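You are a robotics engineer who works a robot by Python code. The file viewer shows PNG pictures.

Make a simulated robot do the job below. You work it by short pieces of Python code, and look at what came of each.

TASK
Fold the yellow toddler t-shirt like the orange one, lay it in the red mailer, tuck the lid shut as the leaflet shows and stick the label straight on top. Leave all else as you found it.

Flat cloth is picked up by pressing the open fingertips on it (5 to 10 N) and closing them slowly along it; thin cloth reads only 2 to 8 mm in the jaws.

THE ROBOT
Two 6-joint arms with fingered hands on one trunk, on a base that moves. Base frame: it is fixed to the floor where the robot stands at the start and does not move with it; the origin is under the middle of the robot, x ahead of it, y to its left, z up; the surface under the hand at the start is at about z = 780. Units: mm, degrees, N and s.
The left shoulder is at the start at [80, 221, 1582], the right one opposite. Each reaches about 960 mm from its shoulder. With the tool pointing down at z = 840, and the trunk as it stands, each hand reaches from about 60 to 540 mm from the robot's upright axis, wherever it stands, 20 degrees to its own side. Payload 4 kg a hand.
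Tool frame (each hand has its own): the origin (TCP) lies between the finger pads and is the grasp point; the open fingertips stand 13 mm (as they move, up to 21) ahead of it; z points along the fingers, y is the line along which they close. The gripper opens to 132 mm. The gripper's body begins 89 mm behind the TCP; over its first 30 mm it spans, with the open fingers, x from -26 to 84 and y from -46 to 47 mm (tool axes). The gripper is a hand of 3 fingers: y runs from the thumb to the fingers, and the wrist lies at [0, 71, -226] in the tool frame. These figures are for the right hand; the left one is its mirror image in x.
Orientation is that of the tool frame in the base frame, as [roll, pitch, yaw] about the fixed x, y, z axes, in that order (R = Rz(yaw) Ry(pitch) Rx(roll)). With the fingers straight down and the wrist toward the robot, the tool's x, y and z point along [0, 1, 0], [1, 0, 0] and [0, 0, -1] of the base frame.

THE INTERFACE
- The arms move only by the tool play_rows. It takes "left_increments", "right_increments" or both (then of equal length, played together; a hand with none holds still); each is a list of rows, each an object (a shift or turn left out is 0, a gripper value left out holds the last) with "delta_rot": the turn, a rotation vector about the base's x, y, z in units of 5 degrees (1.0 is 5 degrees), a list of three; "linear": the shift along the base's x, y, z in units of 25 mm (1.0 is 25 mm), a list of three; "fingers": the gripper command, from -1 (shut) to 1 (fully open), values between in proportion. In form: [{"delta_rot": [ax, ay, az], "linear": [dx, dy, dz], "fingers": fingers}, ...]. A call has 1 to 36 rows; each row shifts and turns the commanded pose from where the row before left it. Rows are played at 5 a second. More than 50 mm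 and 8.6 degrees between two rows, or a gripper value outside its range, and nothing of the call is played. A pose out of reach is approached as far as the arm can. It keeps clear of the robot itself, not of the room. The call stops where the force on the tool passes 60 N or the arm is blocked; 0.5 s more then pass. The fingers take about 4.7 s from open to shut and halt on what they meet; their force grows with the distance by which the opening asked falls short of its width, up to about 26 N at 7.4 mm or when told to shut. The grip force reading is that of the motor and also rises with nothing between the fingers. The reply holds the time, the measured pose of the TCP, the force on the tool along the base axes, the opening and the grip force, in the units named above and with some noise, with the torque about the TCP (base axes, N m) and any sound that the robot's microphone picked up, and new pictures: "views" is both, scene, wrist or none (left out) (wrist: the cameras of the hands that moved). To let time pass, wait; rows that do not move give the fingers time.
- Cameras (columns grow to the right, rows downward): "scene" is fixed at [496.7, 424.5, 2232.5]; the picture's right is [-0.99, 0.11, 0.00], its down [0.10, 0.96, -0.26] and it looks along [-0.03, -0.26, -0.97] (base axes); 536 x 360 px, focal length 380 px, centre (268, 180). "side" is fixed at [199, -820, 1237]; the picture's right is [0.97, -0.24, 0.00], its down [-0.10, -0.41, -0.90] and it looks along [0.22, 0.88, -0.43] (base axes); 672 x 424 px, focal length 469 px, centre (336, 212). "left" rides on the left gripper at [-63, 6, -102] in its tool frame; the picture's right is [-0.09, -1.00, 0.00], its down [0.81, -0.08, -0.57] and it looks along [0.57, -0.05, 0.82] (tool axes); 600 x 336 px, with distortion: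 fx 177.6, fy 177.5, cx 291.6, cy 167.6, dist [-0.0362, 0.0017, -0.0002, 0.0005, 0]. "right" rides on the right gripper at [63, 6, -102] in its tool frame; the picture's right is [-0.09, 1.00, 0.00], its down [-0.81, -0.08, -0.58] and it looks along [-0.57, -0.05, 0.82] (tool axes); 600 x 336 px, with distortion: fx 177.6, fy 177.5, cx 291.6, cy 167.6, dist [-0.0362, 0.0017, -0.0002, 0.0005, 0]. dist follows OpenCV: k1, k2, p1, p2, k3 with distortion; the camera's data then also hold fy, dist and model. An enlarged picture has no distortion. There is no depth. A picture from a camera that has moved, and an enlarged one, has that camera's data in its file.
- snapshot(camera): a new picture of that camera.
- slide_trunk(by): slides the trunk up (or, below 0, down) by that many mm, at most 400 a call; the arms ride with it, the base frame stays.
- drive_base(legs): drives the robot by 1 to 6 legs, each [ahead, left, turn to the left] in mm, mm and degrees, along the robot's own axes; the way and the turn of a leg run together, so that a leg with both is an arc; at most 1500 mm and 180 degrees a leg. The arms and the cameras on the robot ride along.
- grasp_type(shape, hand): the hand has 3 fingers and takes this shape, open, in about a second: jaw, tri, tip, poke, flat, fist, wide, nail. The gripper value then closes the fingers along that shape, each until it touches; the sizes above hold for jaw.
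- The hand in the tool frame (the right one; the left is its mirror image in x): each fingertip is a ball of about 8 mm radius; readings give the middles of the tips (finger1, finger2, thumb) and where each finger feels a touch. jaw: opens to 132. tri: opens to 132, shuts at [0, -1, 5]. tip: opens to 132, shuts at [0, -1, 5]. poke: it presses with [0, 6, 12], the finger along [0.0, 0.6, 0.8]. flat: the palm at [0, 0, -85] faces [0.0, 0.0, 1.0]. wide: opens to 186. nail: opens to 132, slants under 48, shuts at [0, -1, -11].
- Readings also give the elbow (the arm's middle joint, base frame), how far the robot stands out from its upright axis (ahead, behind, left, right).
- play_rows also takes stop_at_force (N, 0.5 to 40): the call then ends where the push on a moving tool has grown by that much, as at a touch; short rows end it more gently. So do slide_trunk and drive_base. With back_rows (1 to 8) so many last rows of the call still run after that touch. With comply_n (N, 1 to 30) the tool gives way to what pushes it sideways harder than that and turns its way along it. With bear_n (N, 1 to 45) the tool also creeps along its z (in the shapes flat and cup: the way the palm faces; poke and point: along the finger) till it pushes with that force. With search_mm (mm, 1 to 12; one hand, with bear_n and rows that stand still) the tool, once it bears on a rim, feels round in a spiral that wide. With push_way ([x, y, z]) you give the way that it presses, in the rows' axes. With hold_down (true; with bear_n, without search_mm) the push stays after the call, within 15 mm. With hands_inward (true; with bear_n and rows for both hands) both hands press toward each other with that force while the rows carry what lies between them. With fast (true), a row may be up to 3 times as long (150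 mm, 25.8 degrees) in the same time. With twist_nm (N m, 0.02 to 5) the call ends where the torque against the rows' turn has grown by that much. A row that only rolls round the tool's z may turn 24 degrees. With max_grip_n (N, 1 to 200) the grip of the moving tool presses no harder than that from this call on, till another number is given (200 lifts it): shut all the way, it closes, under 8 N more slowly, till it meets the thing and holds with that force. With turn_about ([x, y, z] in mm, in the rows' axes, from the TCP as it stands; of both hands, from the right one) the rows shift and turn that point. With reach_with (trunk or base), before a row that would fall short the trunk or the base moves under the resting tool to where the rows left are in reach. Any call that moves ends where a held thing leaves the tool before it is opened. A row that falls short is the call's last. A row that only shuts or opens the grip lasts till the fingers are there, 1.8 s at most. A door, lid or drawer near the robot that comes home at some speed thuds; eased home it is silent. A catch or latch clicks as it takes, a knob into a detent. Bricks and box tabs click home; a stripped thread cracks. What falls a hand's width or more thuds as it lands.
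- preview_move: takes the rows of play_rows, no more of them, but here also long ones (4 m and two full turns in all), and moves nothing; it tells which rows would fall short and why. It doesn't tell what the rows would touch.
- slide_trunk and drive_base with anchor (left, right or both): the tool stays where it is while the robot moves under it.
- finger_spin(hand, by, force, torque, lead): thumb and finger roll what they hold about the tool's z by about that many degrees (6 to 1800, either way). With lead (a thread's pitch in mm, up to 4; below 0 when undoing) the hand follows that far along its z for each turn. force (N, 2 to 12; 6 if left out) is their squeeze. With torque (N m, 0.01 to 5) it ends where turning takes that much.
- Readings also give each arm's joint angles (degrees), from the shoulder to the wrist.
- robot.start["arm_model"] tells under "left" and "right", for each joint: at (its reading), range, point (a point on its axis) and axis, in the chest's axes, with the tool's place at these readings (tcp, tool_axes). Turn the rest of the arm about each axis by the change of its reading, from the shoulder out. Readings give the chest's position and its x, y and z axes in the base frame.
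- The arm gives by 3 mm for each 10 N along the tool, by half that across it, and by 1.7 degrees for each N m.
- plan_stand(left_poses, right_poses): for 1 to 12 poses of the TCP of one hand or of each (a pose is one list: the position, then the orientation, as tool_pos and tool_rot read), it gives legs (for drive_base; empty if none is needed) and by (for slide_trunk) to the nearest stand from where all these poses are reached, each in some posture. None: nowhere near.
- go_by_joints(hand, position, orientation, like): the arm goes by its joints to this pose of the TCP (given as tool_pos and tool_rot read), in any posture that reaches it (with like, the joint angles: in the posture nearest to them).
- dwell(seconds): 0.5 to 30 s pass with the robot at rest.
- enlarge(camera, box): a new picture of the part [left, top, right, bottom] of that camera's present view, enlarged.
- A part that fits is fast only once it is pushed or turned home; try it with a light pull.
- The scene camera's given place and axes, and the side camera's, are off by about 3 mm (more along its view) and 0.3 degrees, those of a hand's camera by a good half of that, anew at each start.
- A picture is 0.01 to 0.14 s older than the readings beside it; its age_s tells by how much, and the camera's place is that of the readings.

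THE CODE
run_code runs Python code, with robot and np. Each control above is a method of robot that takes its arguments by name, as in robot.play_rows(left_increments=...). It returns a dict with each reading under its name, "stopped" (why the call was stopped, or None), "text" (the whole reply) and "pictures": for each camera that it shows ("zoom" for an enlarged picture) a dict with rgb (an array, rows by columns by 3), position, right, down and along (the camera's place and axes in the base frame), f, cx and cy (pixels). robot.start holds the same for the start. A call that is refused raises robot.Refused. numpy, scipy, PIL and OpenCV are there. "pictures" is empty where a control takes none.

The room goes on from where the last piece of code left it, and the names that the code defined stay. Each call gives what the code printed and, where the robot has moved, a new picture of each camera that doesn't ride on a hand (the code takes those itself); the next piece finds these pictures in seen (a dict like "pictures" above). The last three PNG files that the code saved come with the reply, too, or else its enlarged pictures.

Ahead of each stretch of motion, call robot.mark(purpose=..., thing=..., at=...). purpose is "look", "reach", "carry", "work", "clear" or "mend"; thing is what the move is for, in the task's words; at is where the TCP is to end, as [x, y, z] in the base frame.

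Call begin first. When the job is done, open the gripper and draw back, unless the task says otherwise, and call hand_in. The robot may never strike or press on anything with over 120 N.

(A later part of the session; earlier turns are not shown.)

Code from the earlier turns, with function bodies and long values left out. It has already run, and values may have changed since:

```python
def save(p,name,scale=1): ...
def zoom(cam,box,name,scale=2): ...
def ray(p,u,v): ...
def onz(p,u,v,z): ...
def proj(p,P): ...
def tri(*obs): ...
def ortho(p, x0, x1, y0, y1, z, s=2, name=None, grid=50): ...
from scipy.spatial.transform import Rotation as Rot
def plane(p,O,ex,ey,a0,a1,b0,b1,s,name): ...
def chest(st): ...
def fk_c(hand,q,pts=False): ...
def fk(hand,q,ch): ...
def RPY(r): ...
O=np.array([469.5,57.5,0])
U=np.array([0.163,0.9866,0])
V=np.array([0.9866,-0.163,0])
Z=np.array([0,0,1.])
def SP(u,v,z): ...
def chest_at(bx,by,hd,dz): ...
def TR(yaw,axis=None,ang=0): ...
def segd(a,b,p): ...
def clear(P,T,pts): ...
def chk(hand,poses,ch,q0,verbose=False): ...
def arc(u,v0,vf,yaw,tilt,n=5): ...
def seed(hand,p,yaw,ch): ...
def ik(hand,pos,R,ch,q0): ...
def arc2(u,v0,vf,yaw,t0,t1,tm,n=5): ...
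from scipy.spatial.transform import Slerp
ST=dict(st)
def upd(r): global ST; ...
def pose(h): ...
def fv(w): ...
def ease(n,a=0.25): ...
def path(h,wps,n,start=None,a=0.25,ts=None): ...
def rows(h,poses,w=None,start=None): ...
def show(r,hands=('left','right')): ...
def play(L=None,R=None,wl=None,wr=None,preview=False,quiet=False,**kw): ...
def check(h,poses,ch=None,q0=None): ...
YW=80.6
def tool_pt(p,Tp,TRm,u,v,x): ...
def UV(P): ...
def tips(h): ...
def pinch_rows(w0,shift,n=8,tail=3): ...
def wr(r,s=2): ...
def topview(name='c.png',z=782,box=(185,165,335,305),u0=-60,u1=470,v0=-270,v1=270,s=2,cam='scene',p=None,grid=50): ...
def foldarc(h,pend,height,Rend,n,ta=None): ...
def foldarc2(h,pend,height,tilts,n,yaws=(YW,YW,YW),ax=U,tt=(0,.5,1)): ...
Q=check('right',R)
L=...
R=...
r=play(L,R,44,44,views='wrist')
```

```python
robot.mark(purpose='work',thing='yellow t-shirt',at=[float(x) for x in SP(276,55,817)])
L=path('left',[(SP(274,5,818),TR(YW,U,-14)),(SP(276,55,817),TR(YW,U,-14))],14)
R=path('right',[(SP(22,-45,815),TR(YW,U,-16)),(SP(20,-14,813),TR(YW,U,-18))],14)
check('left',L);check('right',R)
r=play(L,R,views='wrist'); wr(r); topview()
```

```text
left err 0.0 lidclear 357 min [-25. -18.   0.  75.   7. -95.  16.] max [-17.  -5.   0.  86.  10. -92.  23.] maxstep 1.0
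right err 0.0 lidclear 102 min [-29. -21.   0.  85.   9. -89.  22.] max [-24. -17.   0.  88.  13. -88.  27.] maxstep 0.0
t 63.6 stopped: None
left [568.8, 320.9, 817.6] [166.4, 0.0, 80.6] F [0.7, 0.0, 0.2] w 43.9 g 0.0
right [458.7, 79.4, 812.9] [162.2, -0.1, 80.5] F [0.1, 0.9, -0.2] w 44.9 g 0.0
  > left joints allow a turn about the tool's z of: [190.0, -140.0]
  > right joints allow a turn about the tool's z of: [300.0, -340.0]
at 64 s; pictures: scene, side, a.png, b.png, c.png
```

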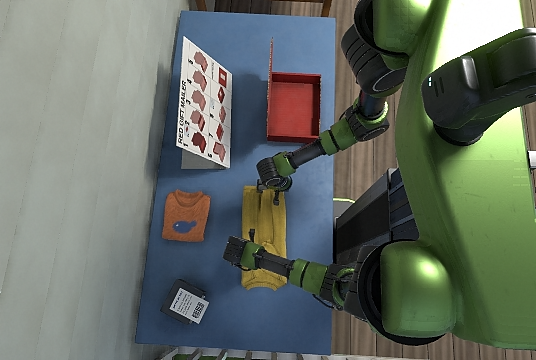

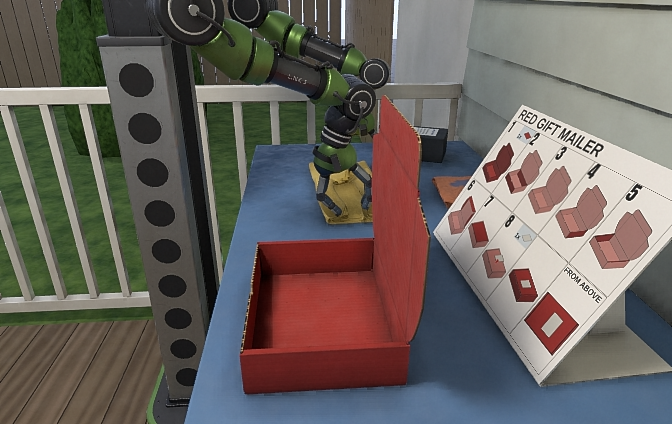

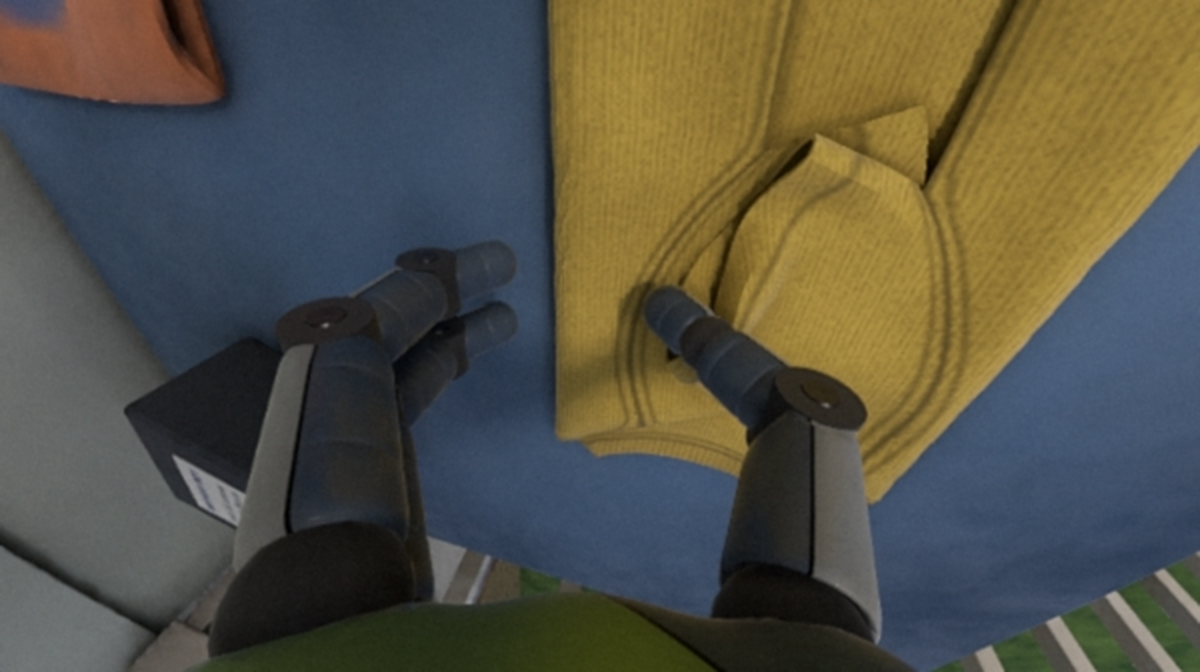

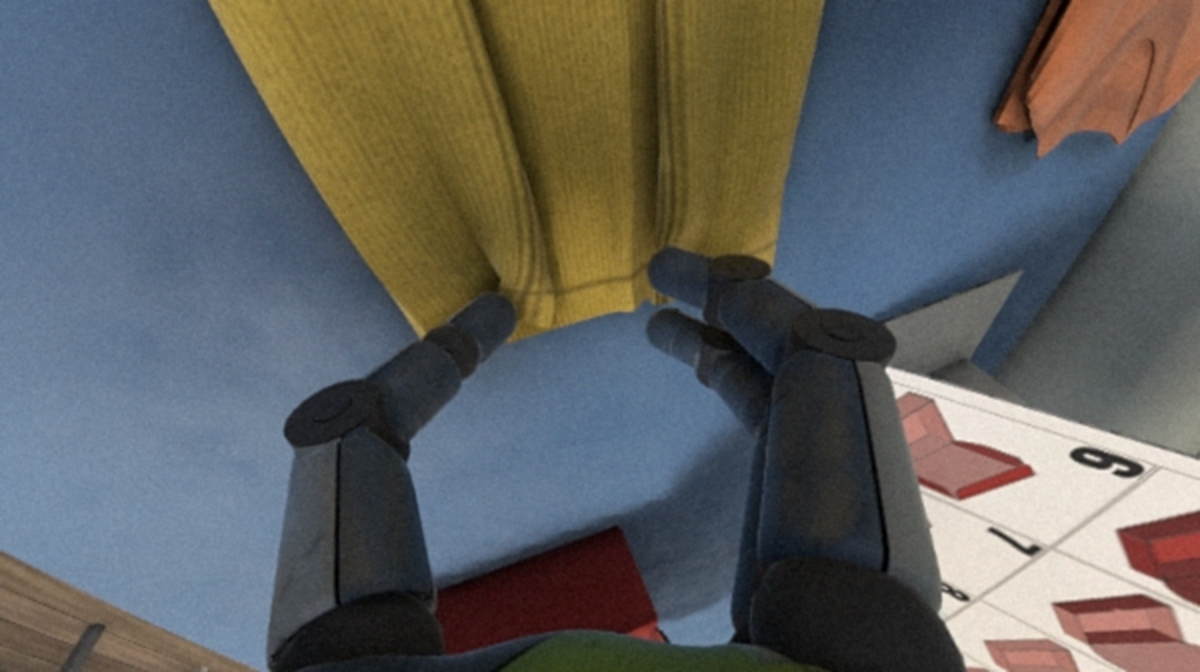

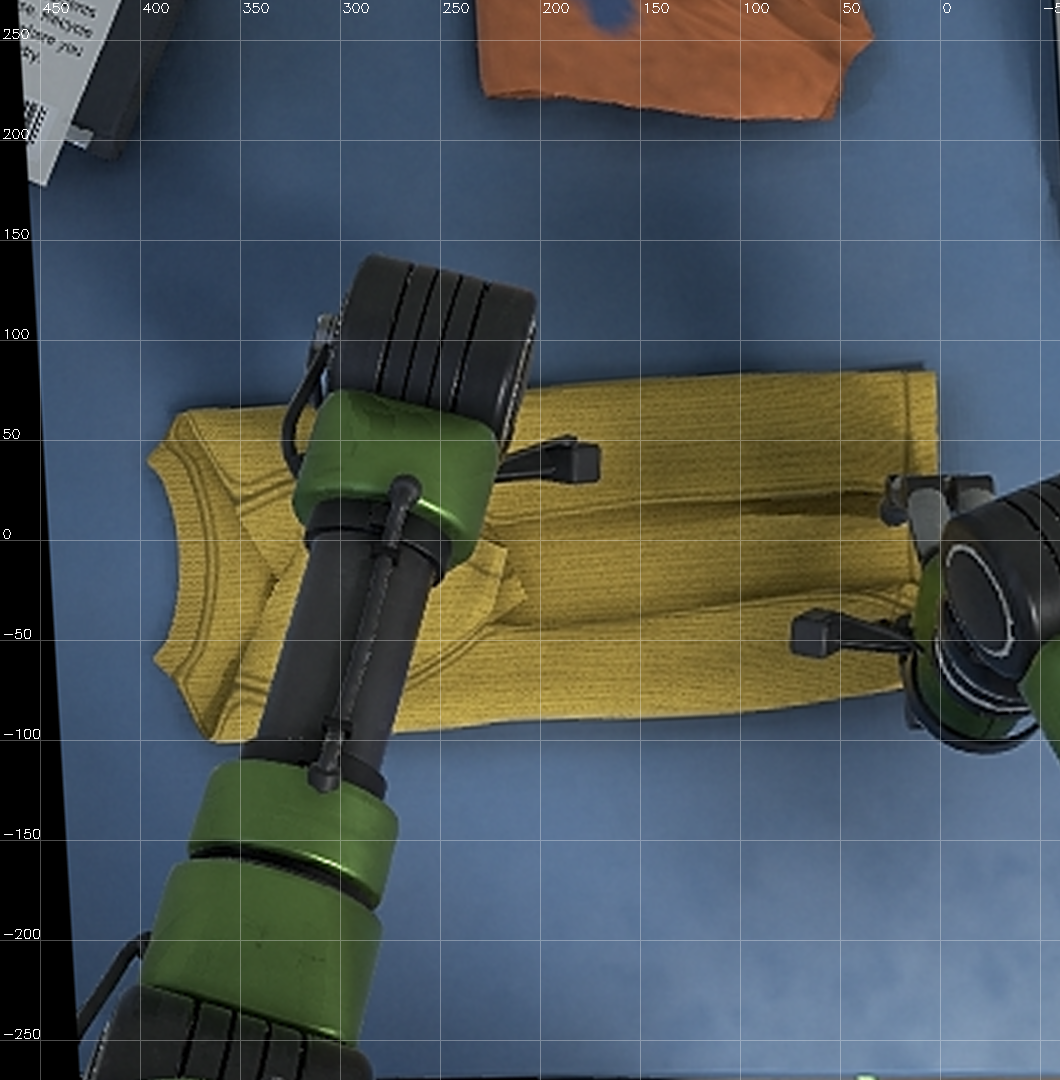

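```python
a=np.radians(-3.3); U2=np.cos(a)*U+np.sin(a)*V; V2=np.cos(a)*V-np.sin(a)*U; O2=O+6*V
def S2(u,v,z): return O2+u*U2+v*V2+z*Z
def UV2(P): d=np.array(P)-O2; return np.array([d@U2,d@V2,P[2]])
Y2=np.degrees(np.arctan2(U2[1],U2[0])); print(Y2)
def RV(ax,ang): return Rot.from_rotvec(np.array(ax,float)*np.radians(ang)).as_matrix()
# simple sphere model of a hand (tool frame; sx=+1 right, -1 left)
def handsph(h,p,R,w=0):
    sx=1 if h=='right' else -1; o=w/2
    S=[((0,0,-125),46),((sx*63,6,-102),24),((sx*45,6,-125),20),((0,26,-172),42),((0,71,-226),58),((12,42+o*.45,-45),13),((-12,42+o*.45,-45),13),((0,-42-o*.45,-45),13),((12,9+o,5),8),((-12,9+o,5),8),((0,-9-o,4),8),((12,26,-89),13),((-12,26,-89),13),((0,-27,-87),13)]
    return np.array([p+R@np.array(c) for c,_ in S]),np.array([r for _,r in S],float)
def armsph(h,p,R,q,ch,w=0):
    C,r=handsph(h,p,R,w); T,_,P=fk(h,q,ch)
    ex=[(P[3]+(P[5]-P[3])*t,rr) for t,rr in ((0,72),(.15,58),(.3,52),(.45,38),(.6,38),(.75,44),(.87,48))]+[(P[1]+(P[3]-P[1])*t,rr) for t,rr in ((.3,65),(.55,48),(.8,60))]
    return np.vstack([C,[e[0] for e in ex]]),np.r_[r,[e[1] for e in ex]]
def gap(A,B):
    D=np.linalg.norm(A[0][:,None]-B[0][None],axis=2)-A[1][:,None]-B[1][None]; i=np.unravel_index(D.argmin(),D.shape); return round(D.min()),int(i[0]),int(i[1])
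def both(L,R,ch=None,qL=None,qR=None,wl=0,wr_=0):
    ch=ch or chest(ST); QL=check('left',L,ch,qL); QR=check('right',R,ch,qR)
    g=[gap(armsph('left',*L[i],QL[i],ch,wl),armsph('right',*R[i],QR[i],ch,wr_)) for i in range(len(L))]
    print('gap',min(g),int(np.argmin([x[0] for x in g]))); return QL,QR
RL0=RV(U2,7)@TR(Y2+90); RR0=RV(V2,-2)@RV(U2,-12)@TR(Y2-90)
L=path('left',[(S2(240,62,860),RV(U2,-5)@TR(YW+22)),(S2(80,62,850),RV(U2,5)@TR(Y2+75)),(S2(30,56,812),RL0)],24)
R=path('right',[(S2(18,-30,840),RV(U2,-16)@TR(YW-15)),(S2(24,-58,835),RV(U2,-14)@TR(Y2-75)),(S2(28,-56,812),RR0)],24,ts=[0,.2,.7,1])
QL,QR=both(L,R,wl=32,wr_=32)
r=play(L,R,32,32,preview=True)
def foldarc3(start,pend,height,Rend,n):
    p0,R0=start; sl=Slerp([0,1],Rot.from_matrix(np.array([R0,Rend]))); out=[]
    for t in np.clip(ease(n,0.2),0,1):
        s=0.7*(1-np.cos(np.pi*t))/2+0.3*t
        out.append((p0+(pend-p0)*s+Z*height*np.sin(np.pi*t),sl(t).as_matrix()))
    return out
for tl in (0,15,30):
    L2=foldarc3((S2(42,56,797),RL0),S2(335,56,818),128,RV(V2,-tl)@RL0,14); R2=foldarc3((S2(42,-56,797),RR0),S2(335,-56,818),128,RV(V2,-tl)@RR0,14)
    print(tl,L2[-1][1][:,2]); both(L2,R2,qL=QL[-1],qR=QR[-1])
zs2=robot.enlarge(camera='side',box=[295,175,385,230])['pictures']['zoom']; save(zs2,'a.png',1.7)
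```

```text
83.91868646844121
left err 0.0 lidclear 143 min [ -40.   -5.    0.   50.    8. -104.   17.] max [-17.  13.   0.  80.  47. -47. 108.] maxstep 5.0
right err 0.0 lidclear 68 min [-23. -29.   0.  85.   9. -91.  23.] max [-10. -17.   0.  95.  47. -52.  70.] maxstep 3.0
gap (18, 0, 1) 23
every row is in reach
left fingertips at the last pose, as now bent (base frame): [[548.0, 109.0, 806.0], [524.0, 111.0, 809.0], [530.0, 49.0, 808.0]]
right fingertips at the last pose, as now bent (base frame): [[432.0, 59.0, 811.0], [409.0, 61.0, 806.0], [426.0, 121.0, 807.0]]
0 [-0.1  0.  -1. ]
left err 0.0 lidclear 156 min [-39. -11.   0.  51.  39. -87.  77.] max [  8.  11.   0.  98.  47. -48. 116.] maxstep 11.0
right err 0.0 lidclear 95 min [-71. -30.   0.  63.   9. -50.  75.] max [-21.   3.   0. 110.  47. -28. 147.] maxstep 12.0
gap (18, 0, 1) 0
15 [-0.1 -0.2 -1. ]
left err 0.0 lidclear 157 min [-38. -11.   0.  51.  44. -93.  64.] max [ 18.  11.   0.  97.  51. -48. 112.] maxstep 11.0
right err 0.0 lidclear 96 min [-74. -30.   0.  53.  -2. -58.  76.] max [-22.  13.   0. 109.  46. -41. 157.] maxstep 14.0
gap (6, 16, 4) 11
30 [-0.2 -0.5 -0.9]
left err 0.0 lidclear 157 min [ -38.  -11.    0.   47.   47. -101.   51.] max [ 26.  11.   0.  94.  59. -48. 109.] maxstep 12.0
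right err 0.0 lidclear 98 min [-76. -29.   0.  23.  -9. -67.  77.] max [-22.  30.   0. 108.  45. -43. 163.] maxstep 16.0
gap (-27, 16, 4) 10
at 64 s; pictures: scene, side, a.png
```

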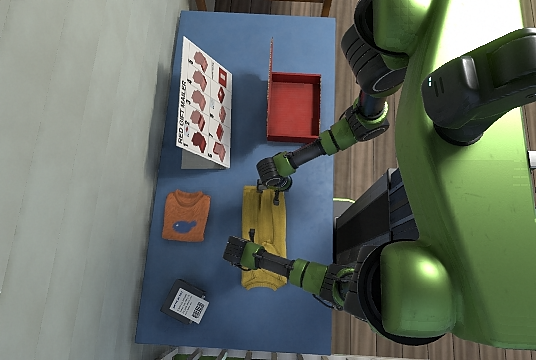

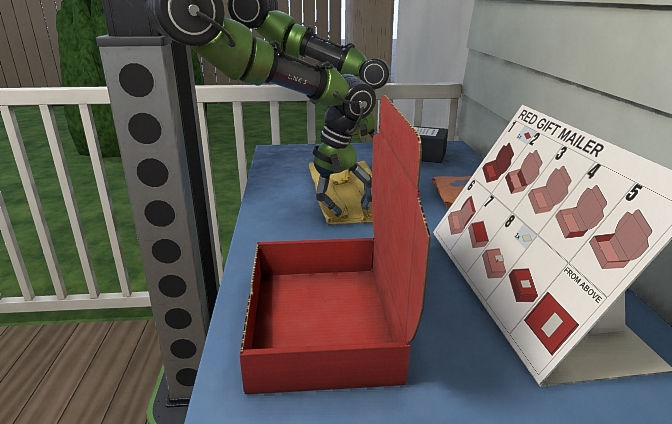

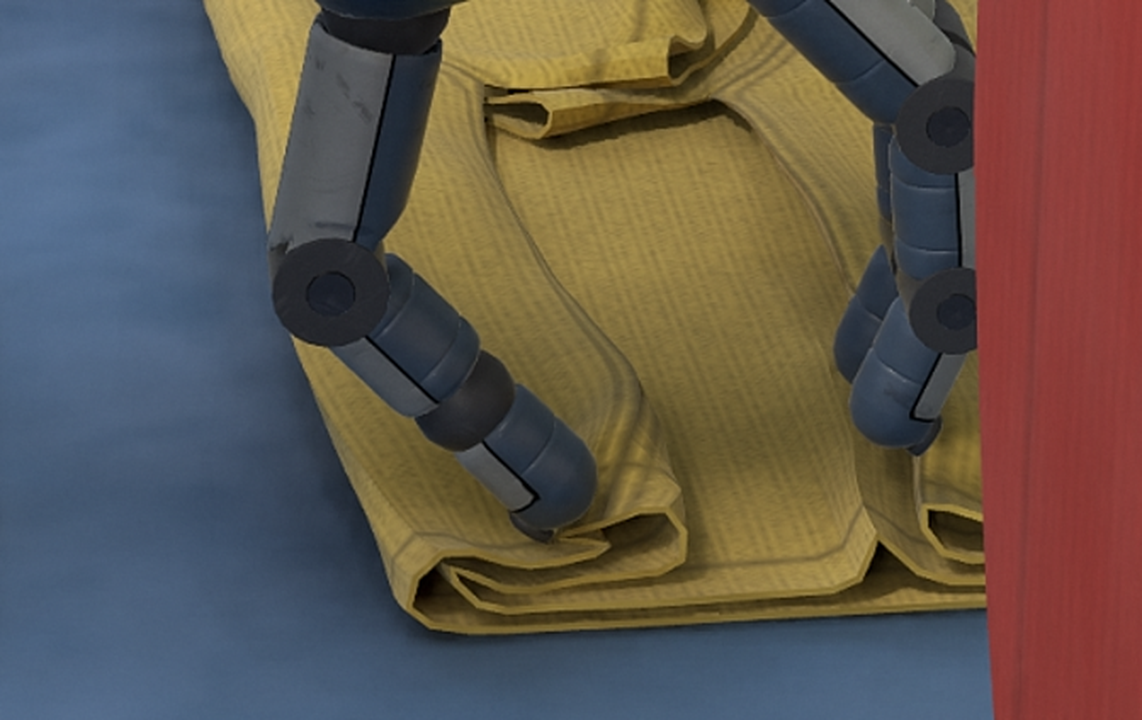

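```python
robot.mark(purpose='reach',thing='yellow t-shirt',at=[float(x) for x in S2(33,56,812)])
L=path('left',[(S2(240,64,860),RV(U2,-5)@TR(YW+22)),(S2(85,64,850),RV(U2,5)@TR(Y2+75)),(S2(34,56,812),RL0)],24)
R=path('right',[(S2(18,-30,840),RV(U2,-16)@TR(YW-15)),(S2(26,-60,835),RV(U2,-14)@TR(Y2-75)),(S2(31,-54,812),RR0)],24,ts=[0,.2,.7,1])
r=play(L,R,34,34,views='wrist'); wr(r); topview()
for h in ('left','right'): print(h,[UV2(t) for t in tips(h)])
```

```text
t 69.0 stopped: None
left [534.2, 83.4, 811.2] [179.7, -6.9, 174.2] F [0.2, 0.5, -0.2] w 35.2 g 0.0
right [425.4, 92.5, 812.1] [177.7, -12.0, -5.2] F [-0.1, 0.5, 0.1] w 34.0 g 0.1
  > left joints allow a turn about the tool's z of: [50.0, -30.0]
  > right joints allow a turn about the tool's z of: [40.0, -300.0]
left [array([ 57.1,  66.7, 804.6]), array([ 57.1,  43.9, 807.9]), array([  6.8,  54.8, 807.2])]
right [array([  5.3, -40.6, 810.6]), array([  4.9, -64.4, 805.4]), array([ 57.3, -52.6, 806.6])]
at 69 s; pictures: scene, side, a.png, b.png, c.png
```

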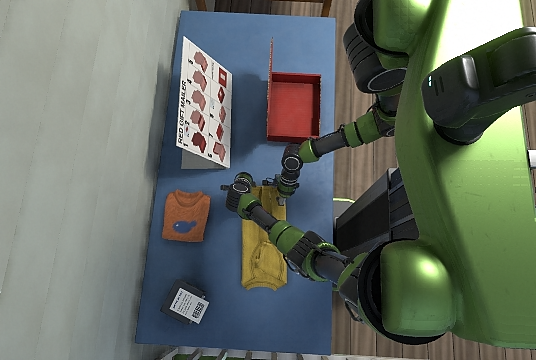

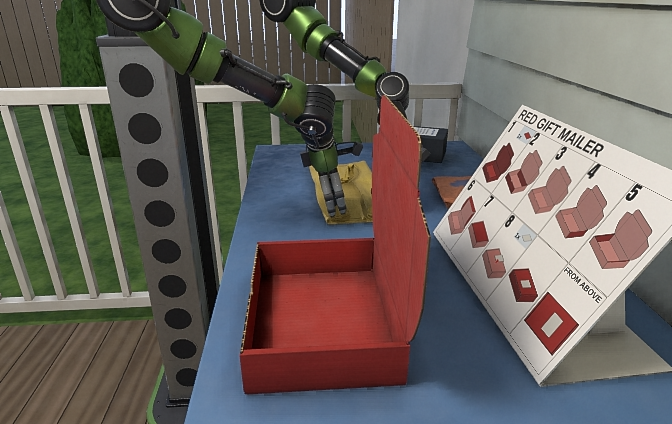

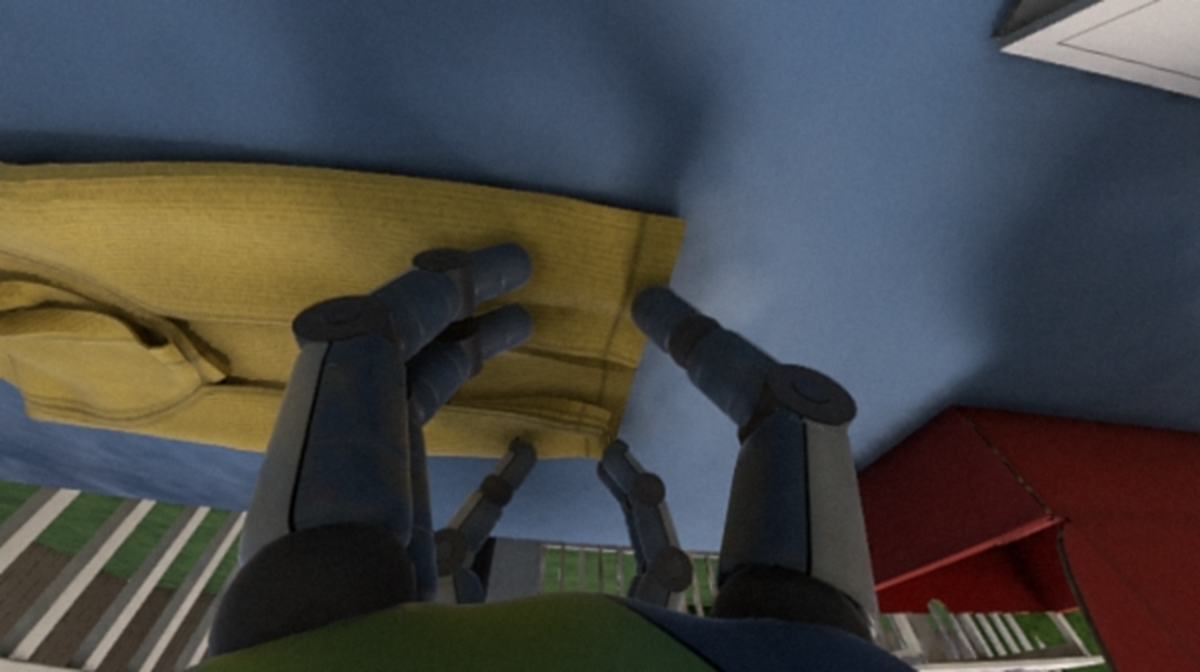

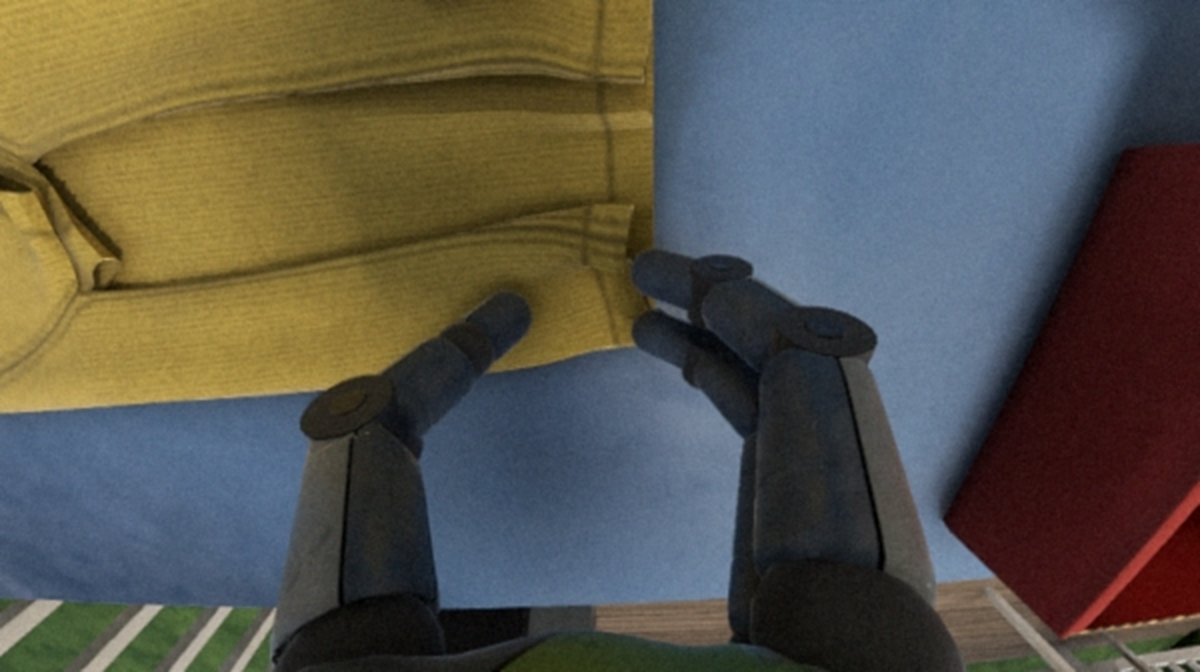

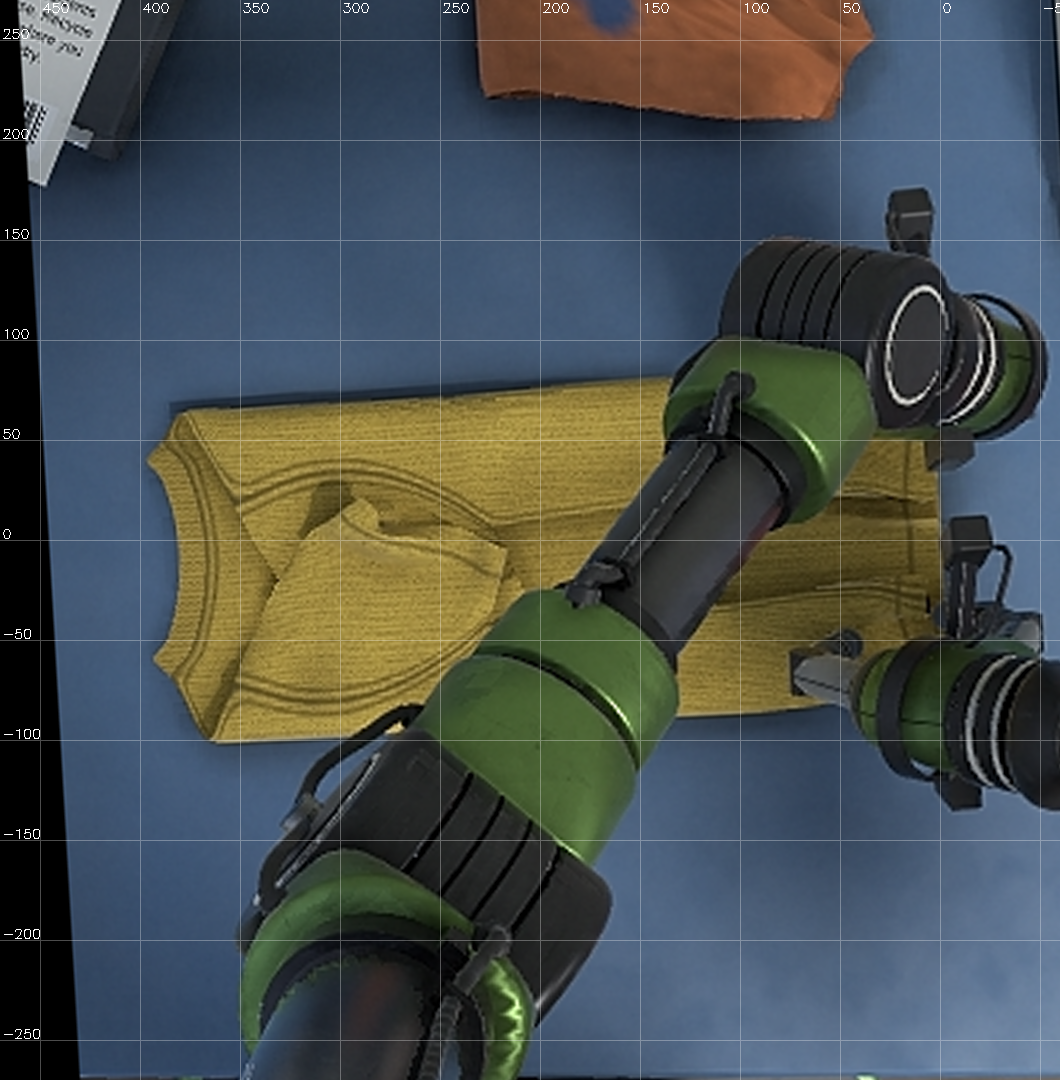

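```python
pl=r['pictures']['left']; pr=r['pictures']['right']
print(UV2(onz(pr,654/2,200/2,784)),UV2(onz(pr,634/2,210/2,797)),UV2(onz(pr,630/2,346/2,790)),UV2(onz(pl,685/2,220/2,790)),UV2(onz(pl,640/2,365/2,795)))
robot.mark(purpose='reach',thing='yellow t-shirt',at=[float(x) for x in S2(36,56,799)])
L=path('left',[(S2(37,55,804),RL0)],3); R=path('right',[(S2(35,-53,805),RR0)],3)
play(L,R,quiet=True)
z3=[{'linear':[0,0,0]}]*6
r=upd(robot.play_rows(left_increments=z3,right_increments=z3,bear_n=8,views='wrist')); show(r); wr(r)
for h in ('left','right'): print(h,[UV2(t) for t in tips(h)])
```

```text
[  0.4 -20.9 784. ] [ 10.1 -22.9 797. ] [ 12.3 -77.8 790. ] [  1.5  82.2 790. ] [  3.9  15.1 795. ]
t 72.0 stopped: None
left [533.3, 87.3, 798.8] [179.9, -6.7, 174.2] F [0.6, 0.8, 9.1] w 33.3 g 0.1
right [427.1, 96.8, 798.7] [177.6, -11.9, -5.7] F [-1.4, 0.9, 6.7] w 34.2 g 0.0
  > left_mean force: [0.49, 0.27, 4.43]
  > right_mean force: [-0.46, 0.56, 2.8]
  > left joints allow a turn about the tool's z of: [40.0, -40.0]
  > right joints allow a turn about the tool's z of: [40.0, -300.0]
left [array([ 60.9,  65.4, 792.2]), array([ 61.1,  42. , 796. ]), array([ 10.5,  53.6, 794.9])]
right [array([  9.6, -39.6, 797.2]), array([ 10.7, -63.4, 792.1]), array([ 61.7, -51.1, 793.1])]
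at 72 s; pictures: scene, side, a.png, b.png
```

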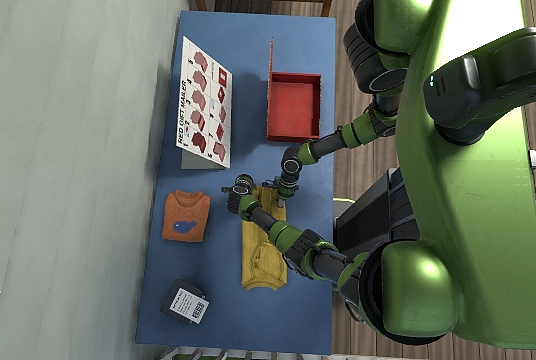

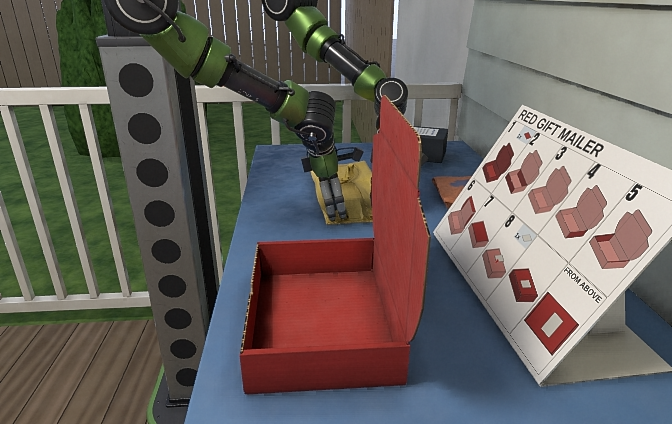

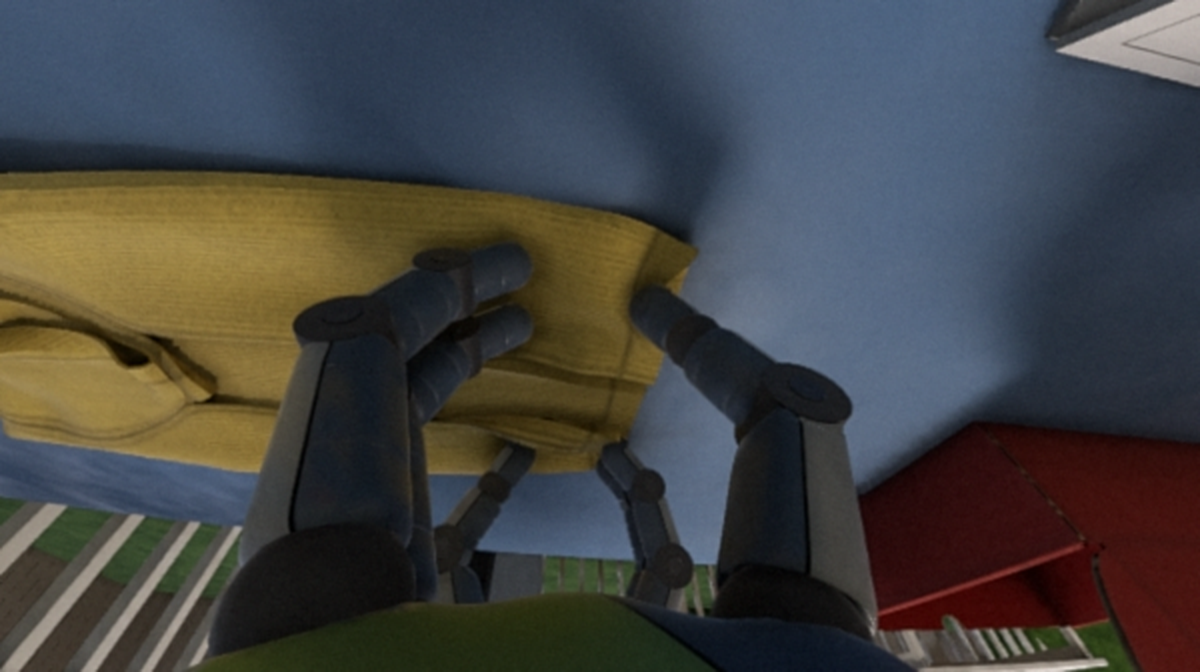

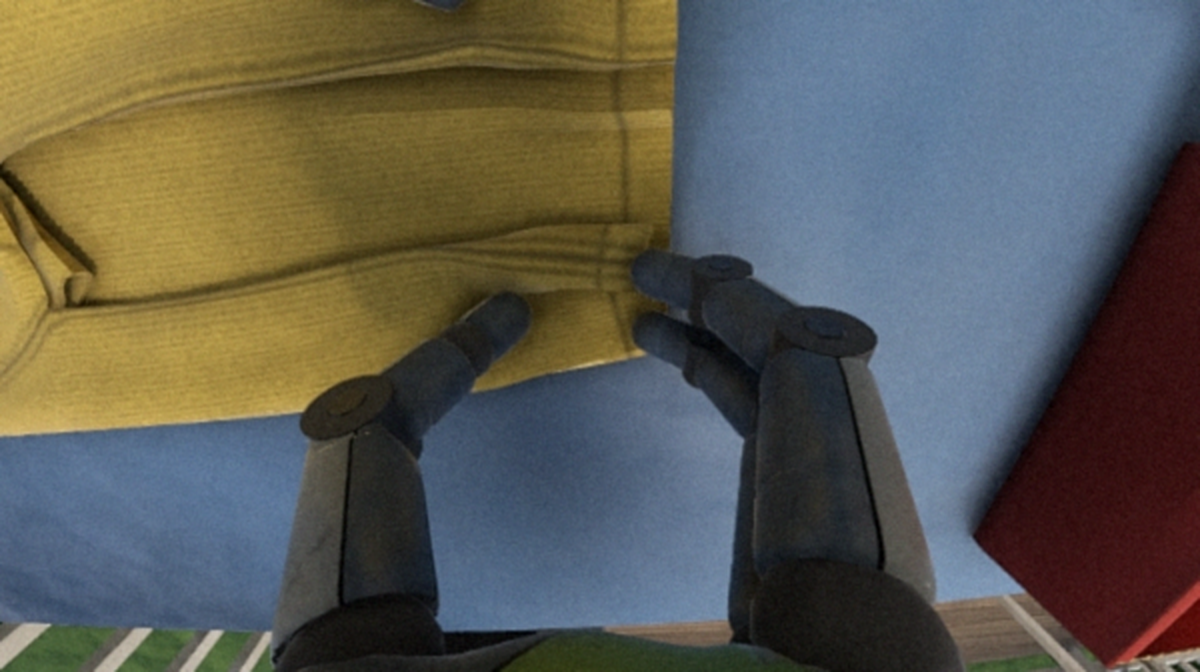

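```python
def pinch2(w0,shift,n=9,tail=3,rot=None):
    out=[]
    for i in range(n+1):
        d={'linear':[float(x) for x in (np.array(shift)/n/25 if i<n else np.zeros(3))],'fingers':fv(w0*(1-i/n))}
        if rot is not None and i<2: d['delta_rot']=[float(x) for x in np.array(rot)/2/5]
        out.append(d)
    return out+[{'linear':[0,0,0],'fingers':-1}]*tail
r=upd(robot.play_rows(left_increments=pinch2(34,15*U2,rot=2*V2),right_increments=pinch2(34,15*U2),bear_n=8,views='wrist')); show(r); wr(r)
for h in ('left','right'): print(h,[UV2(t) for t in tips(h)],UV2(pose(h)[0]))
topview()
```

```text
t 74.8 stopped: None
left [534.3, 101.7, 795.4] [178.1, -6.9, 174.0] F [-1.0, -2.7, 8.1] w 12.9 g 26.4
right [430.0, 111.6, 796.6] [178.1, -11.8, -5.8] F [0.1, -2.7, 7.9] w 9.4 g 26.2
  > left_mean force: [-0.73, -2.67, 8.05]
  > right_mean force: [0.2, -2.61, 8.5]
  > left joints allow a turn about the tool's z of: [40.0, -40.0]
  > right joints allow a turn about the tool's z of: [30.0, -300.0]
left [array([ 60.4,  65.4, 792.3]), array([ 59.7,  41.8, 794.5]), array([ 44.7,  54.1, 796.6])] [ 51.2  53.8 795.4]
right [array([ 42.9, -39.3, 796.4]), array([ 42.9, -62.8, 792.3]), array([ 53.8, -51.9, 797. ])] [ 50.  -51.  796.6]
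at 75 s; pictures: scene, side, a.png, b.png, c.png
```

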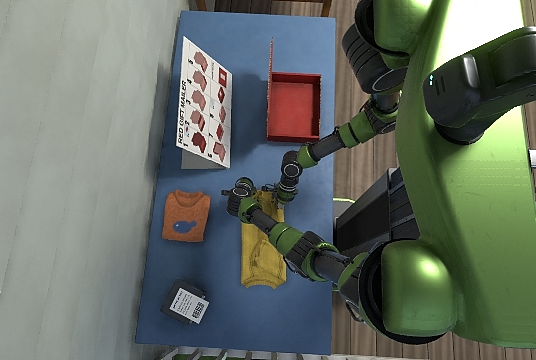

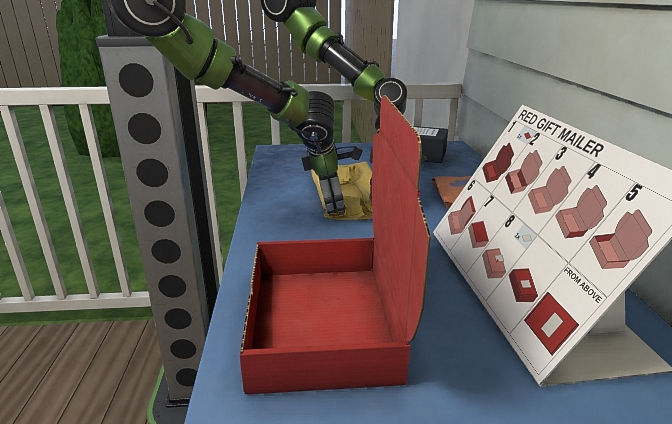

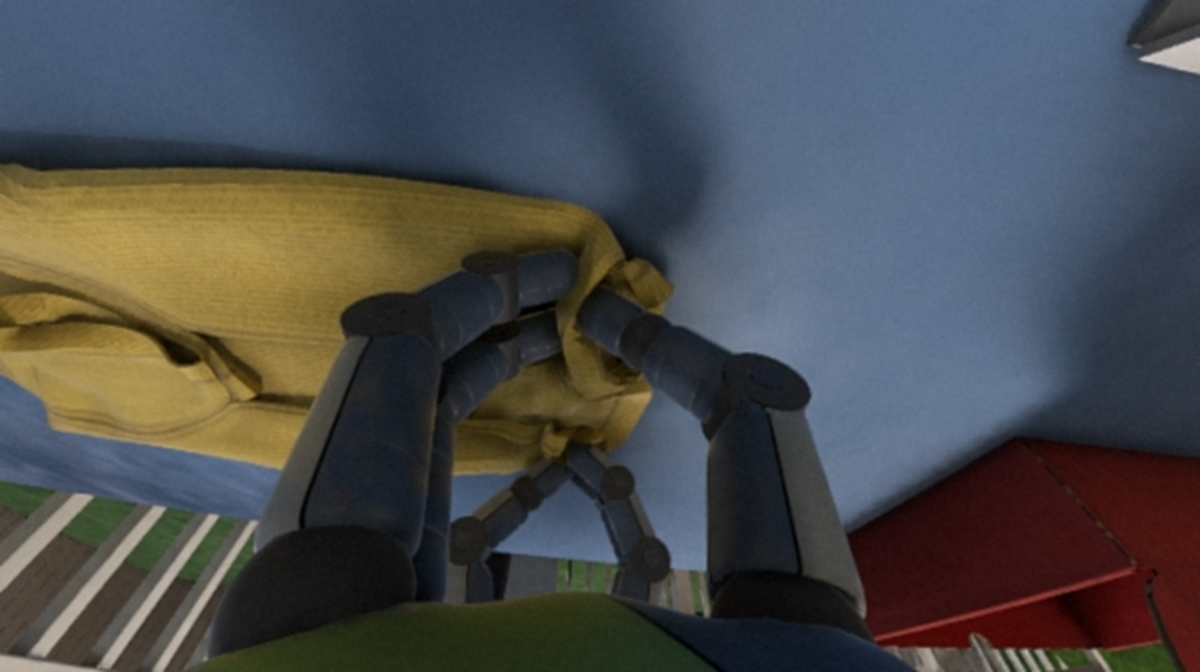

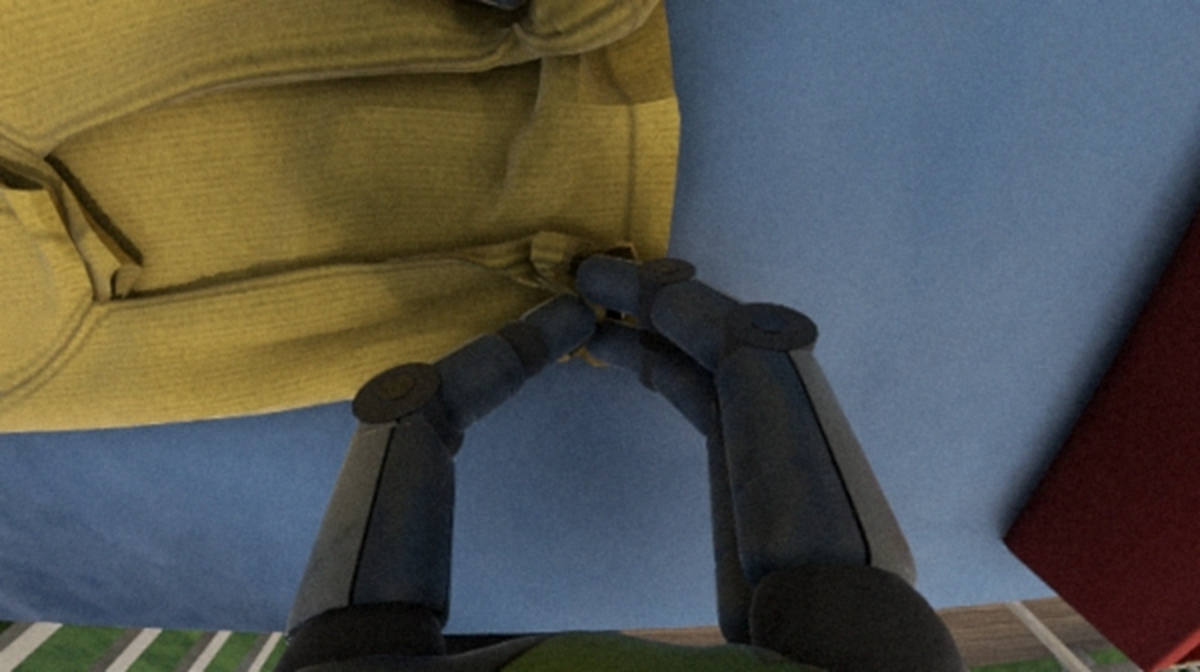

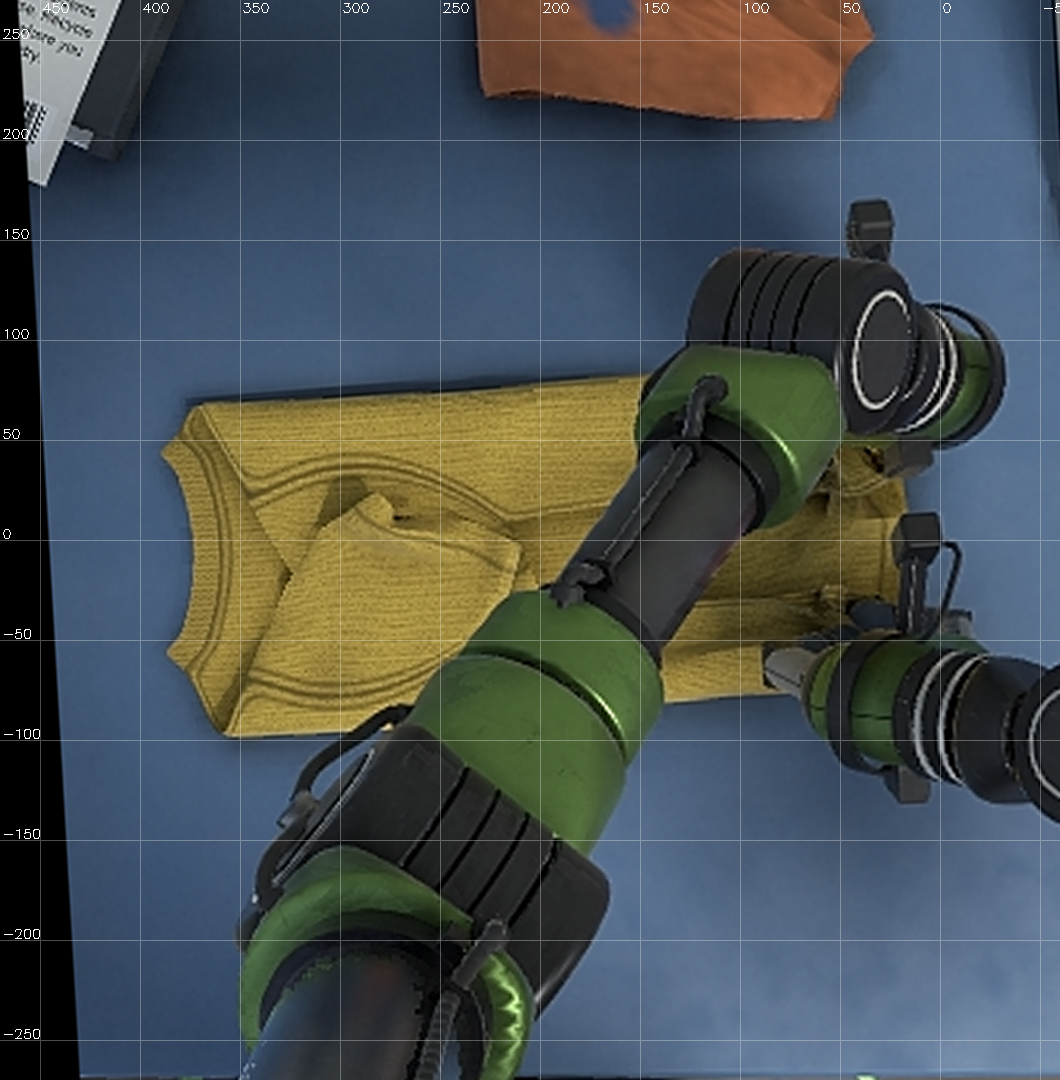

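```python
RLe=RV(V2,-8)@RL0; RRe=RV(V2,-6)@RR0
L=foldarc3(pose('left'),S2(307,54,822),118,RLe,26); R=foldarc3(pose('right'),S2(307,-53,822),118,RRe,26)
both(L,R)
r=play(L,R,preview=True)
if 'fall short' not in r['text']:
    robot.mark(purpose='work',thing='yellow t-shirt',at=[float(x) for x in L[-1][0]])
    r=play(L,R,views='wrist'); wr(r); topview()
```

```text
left err 0.0 lidclear 160 min [-39. -11.   0.  49.  41. -86.  73.] max [  9.  12.   0.  96.  47. -48. 114.] maxstep 6.0
right err 0.0 lidclear 97 min [-70. -29.   0.  66.   6. -52.  76.] max [-23.   2.   0. 108.  47. -35. 149.] maxstep 6.0
gap (10, 0, 1) 0
every row is in reach
left fingertips at the last pose, as now bent (base frame): [[574.0, 366.0, 814.0], [550.0, 368.0, 816.0], [561.0, 353.0, 821.0]]
right fingertips at the last pose, as now bent (base frame): [[467.0, 360.0, 820.0], [443.0, 362.0, 816.0], [455.0, 372.0, 820.0]]
t 81.0 stopped: None
left [561.4, 359.4, 818.7] [-172.3, -7.1, 173.1] F [-0.3, 0.6, -0.1] w 11.6 g 25.7
right [455.7, 368.4, 819.3] [171.6, -11.5, -4.1] F [0.1, 0.8, 0.6] w 8.3 g 25.8
  > left joints allow a turn about the tool's z of: [270.0, -80.0]
  > right joints allow a turn about the tool's z of: [10.0, -70.0]
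at 82 s; pictures: scene, side, a.png, b.png, c.png
```

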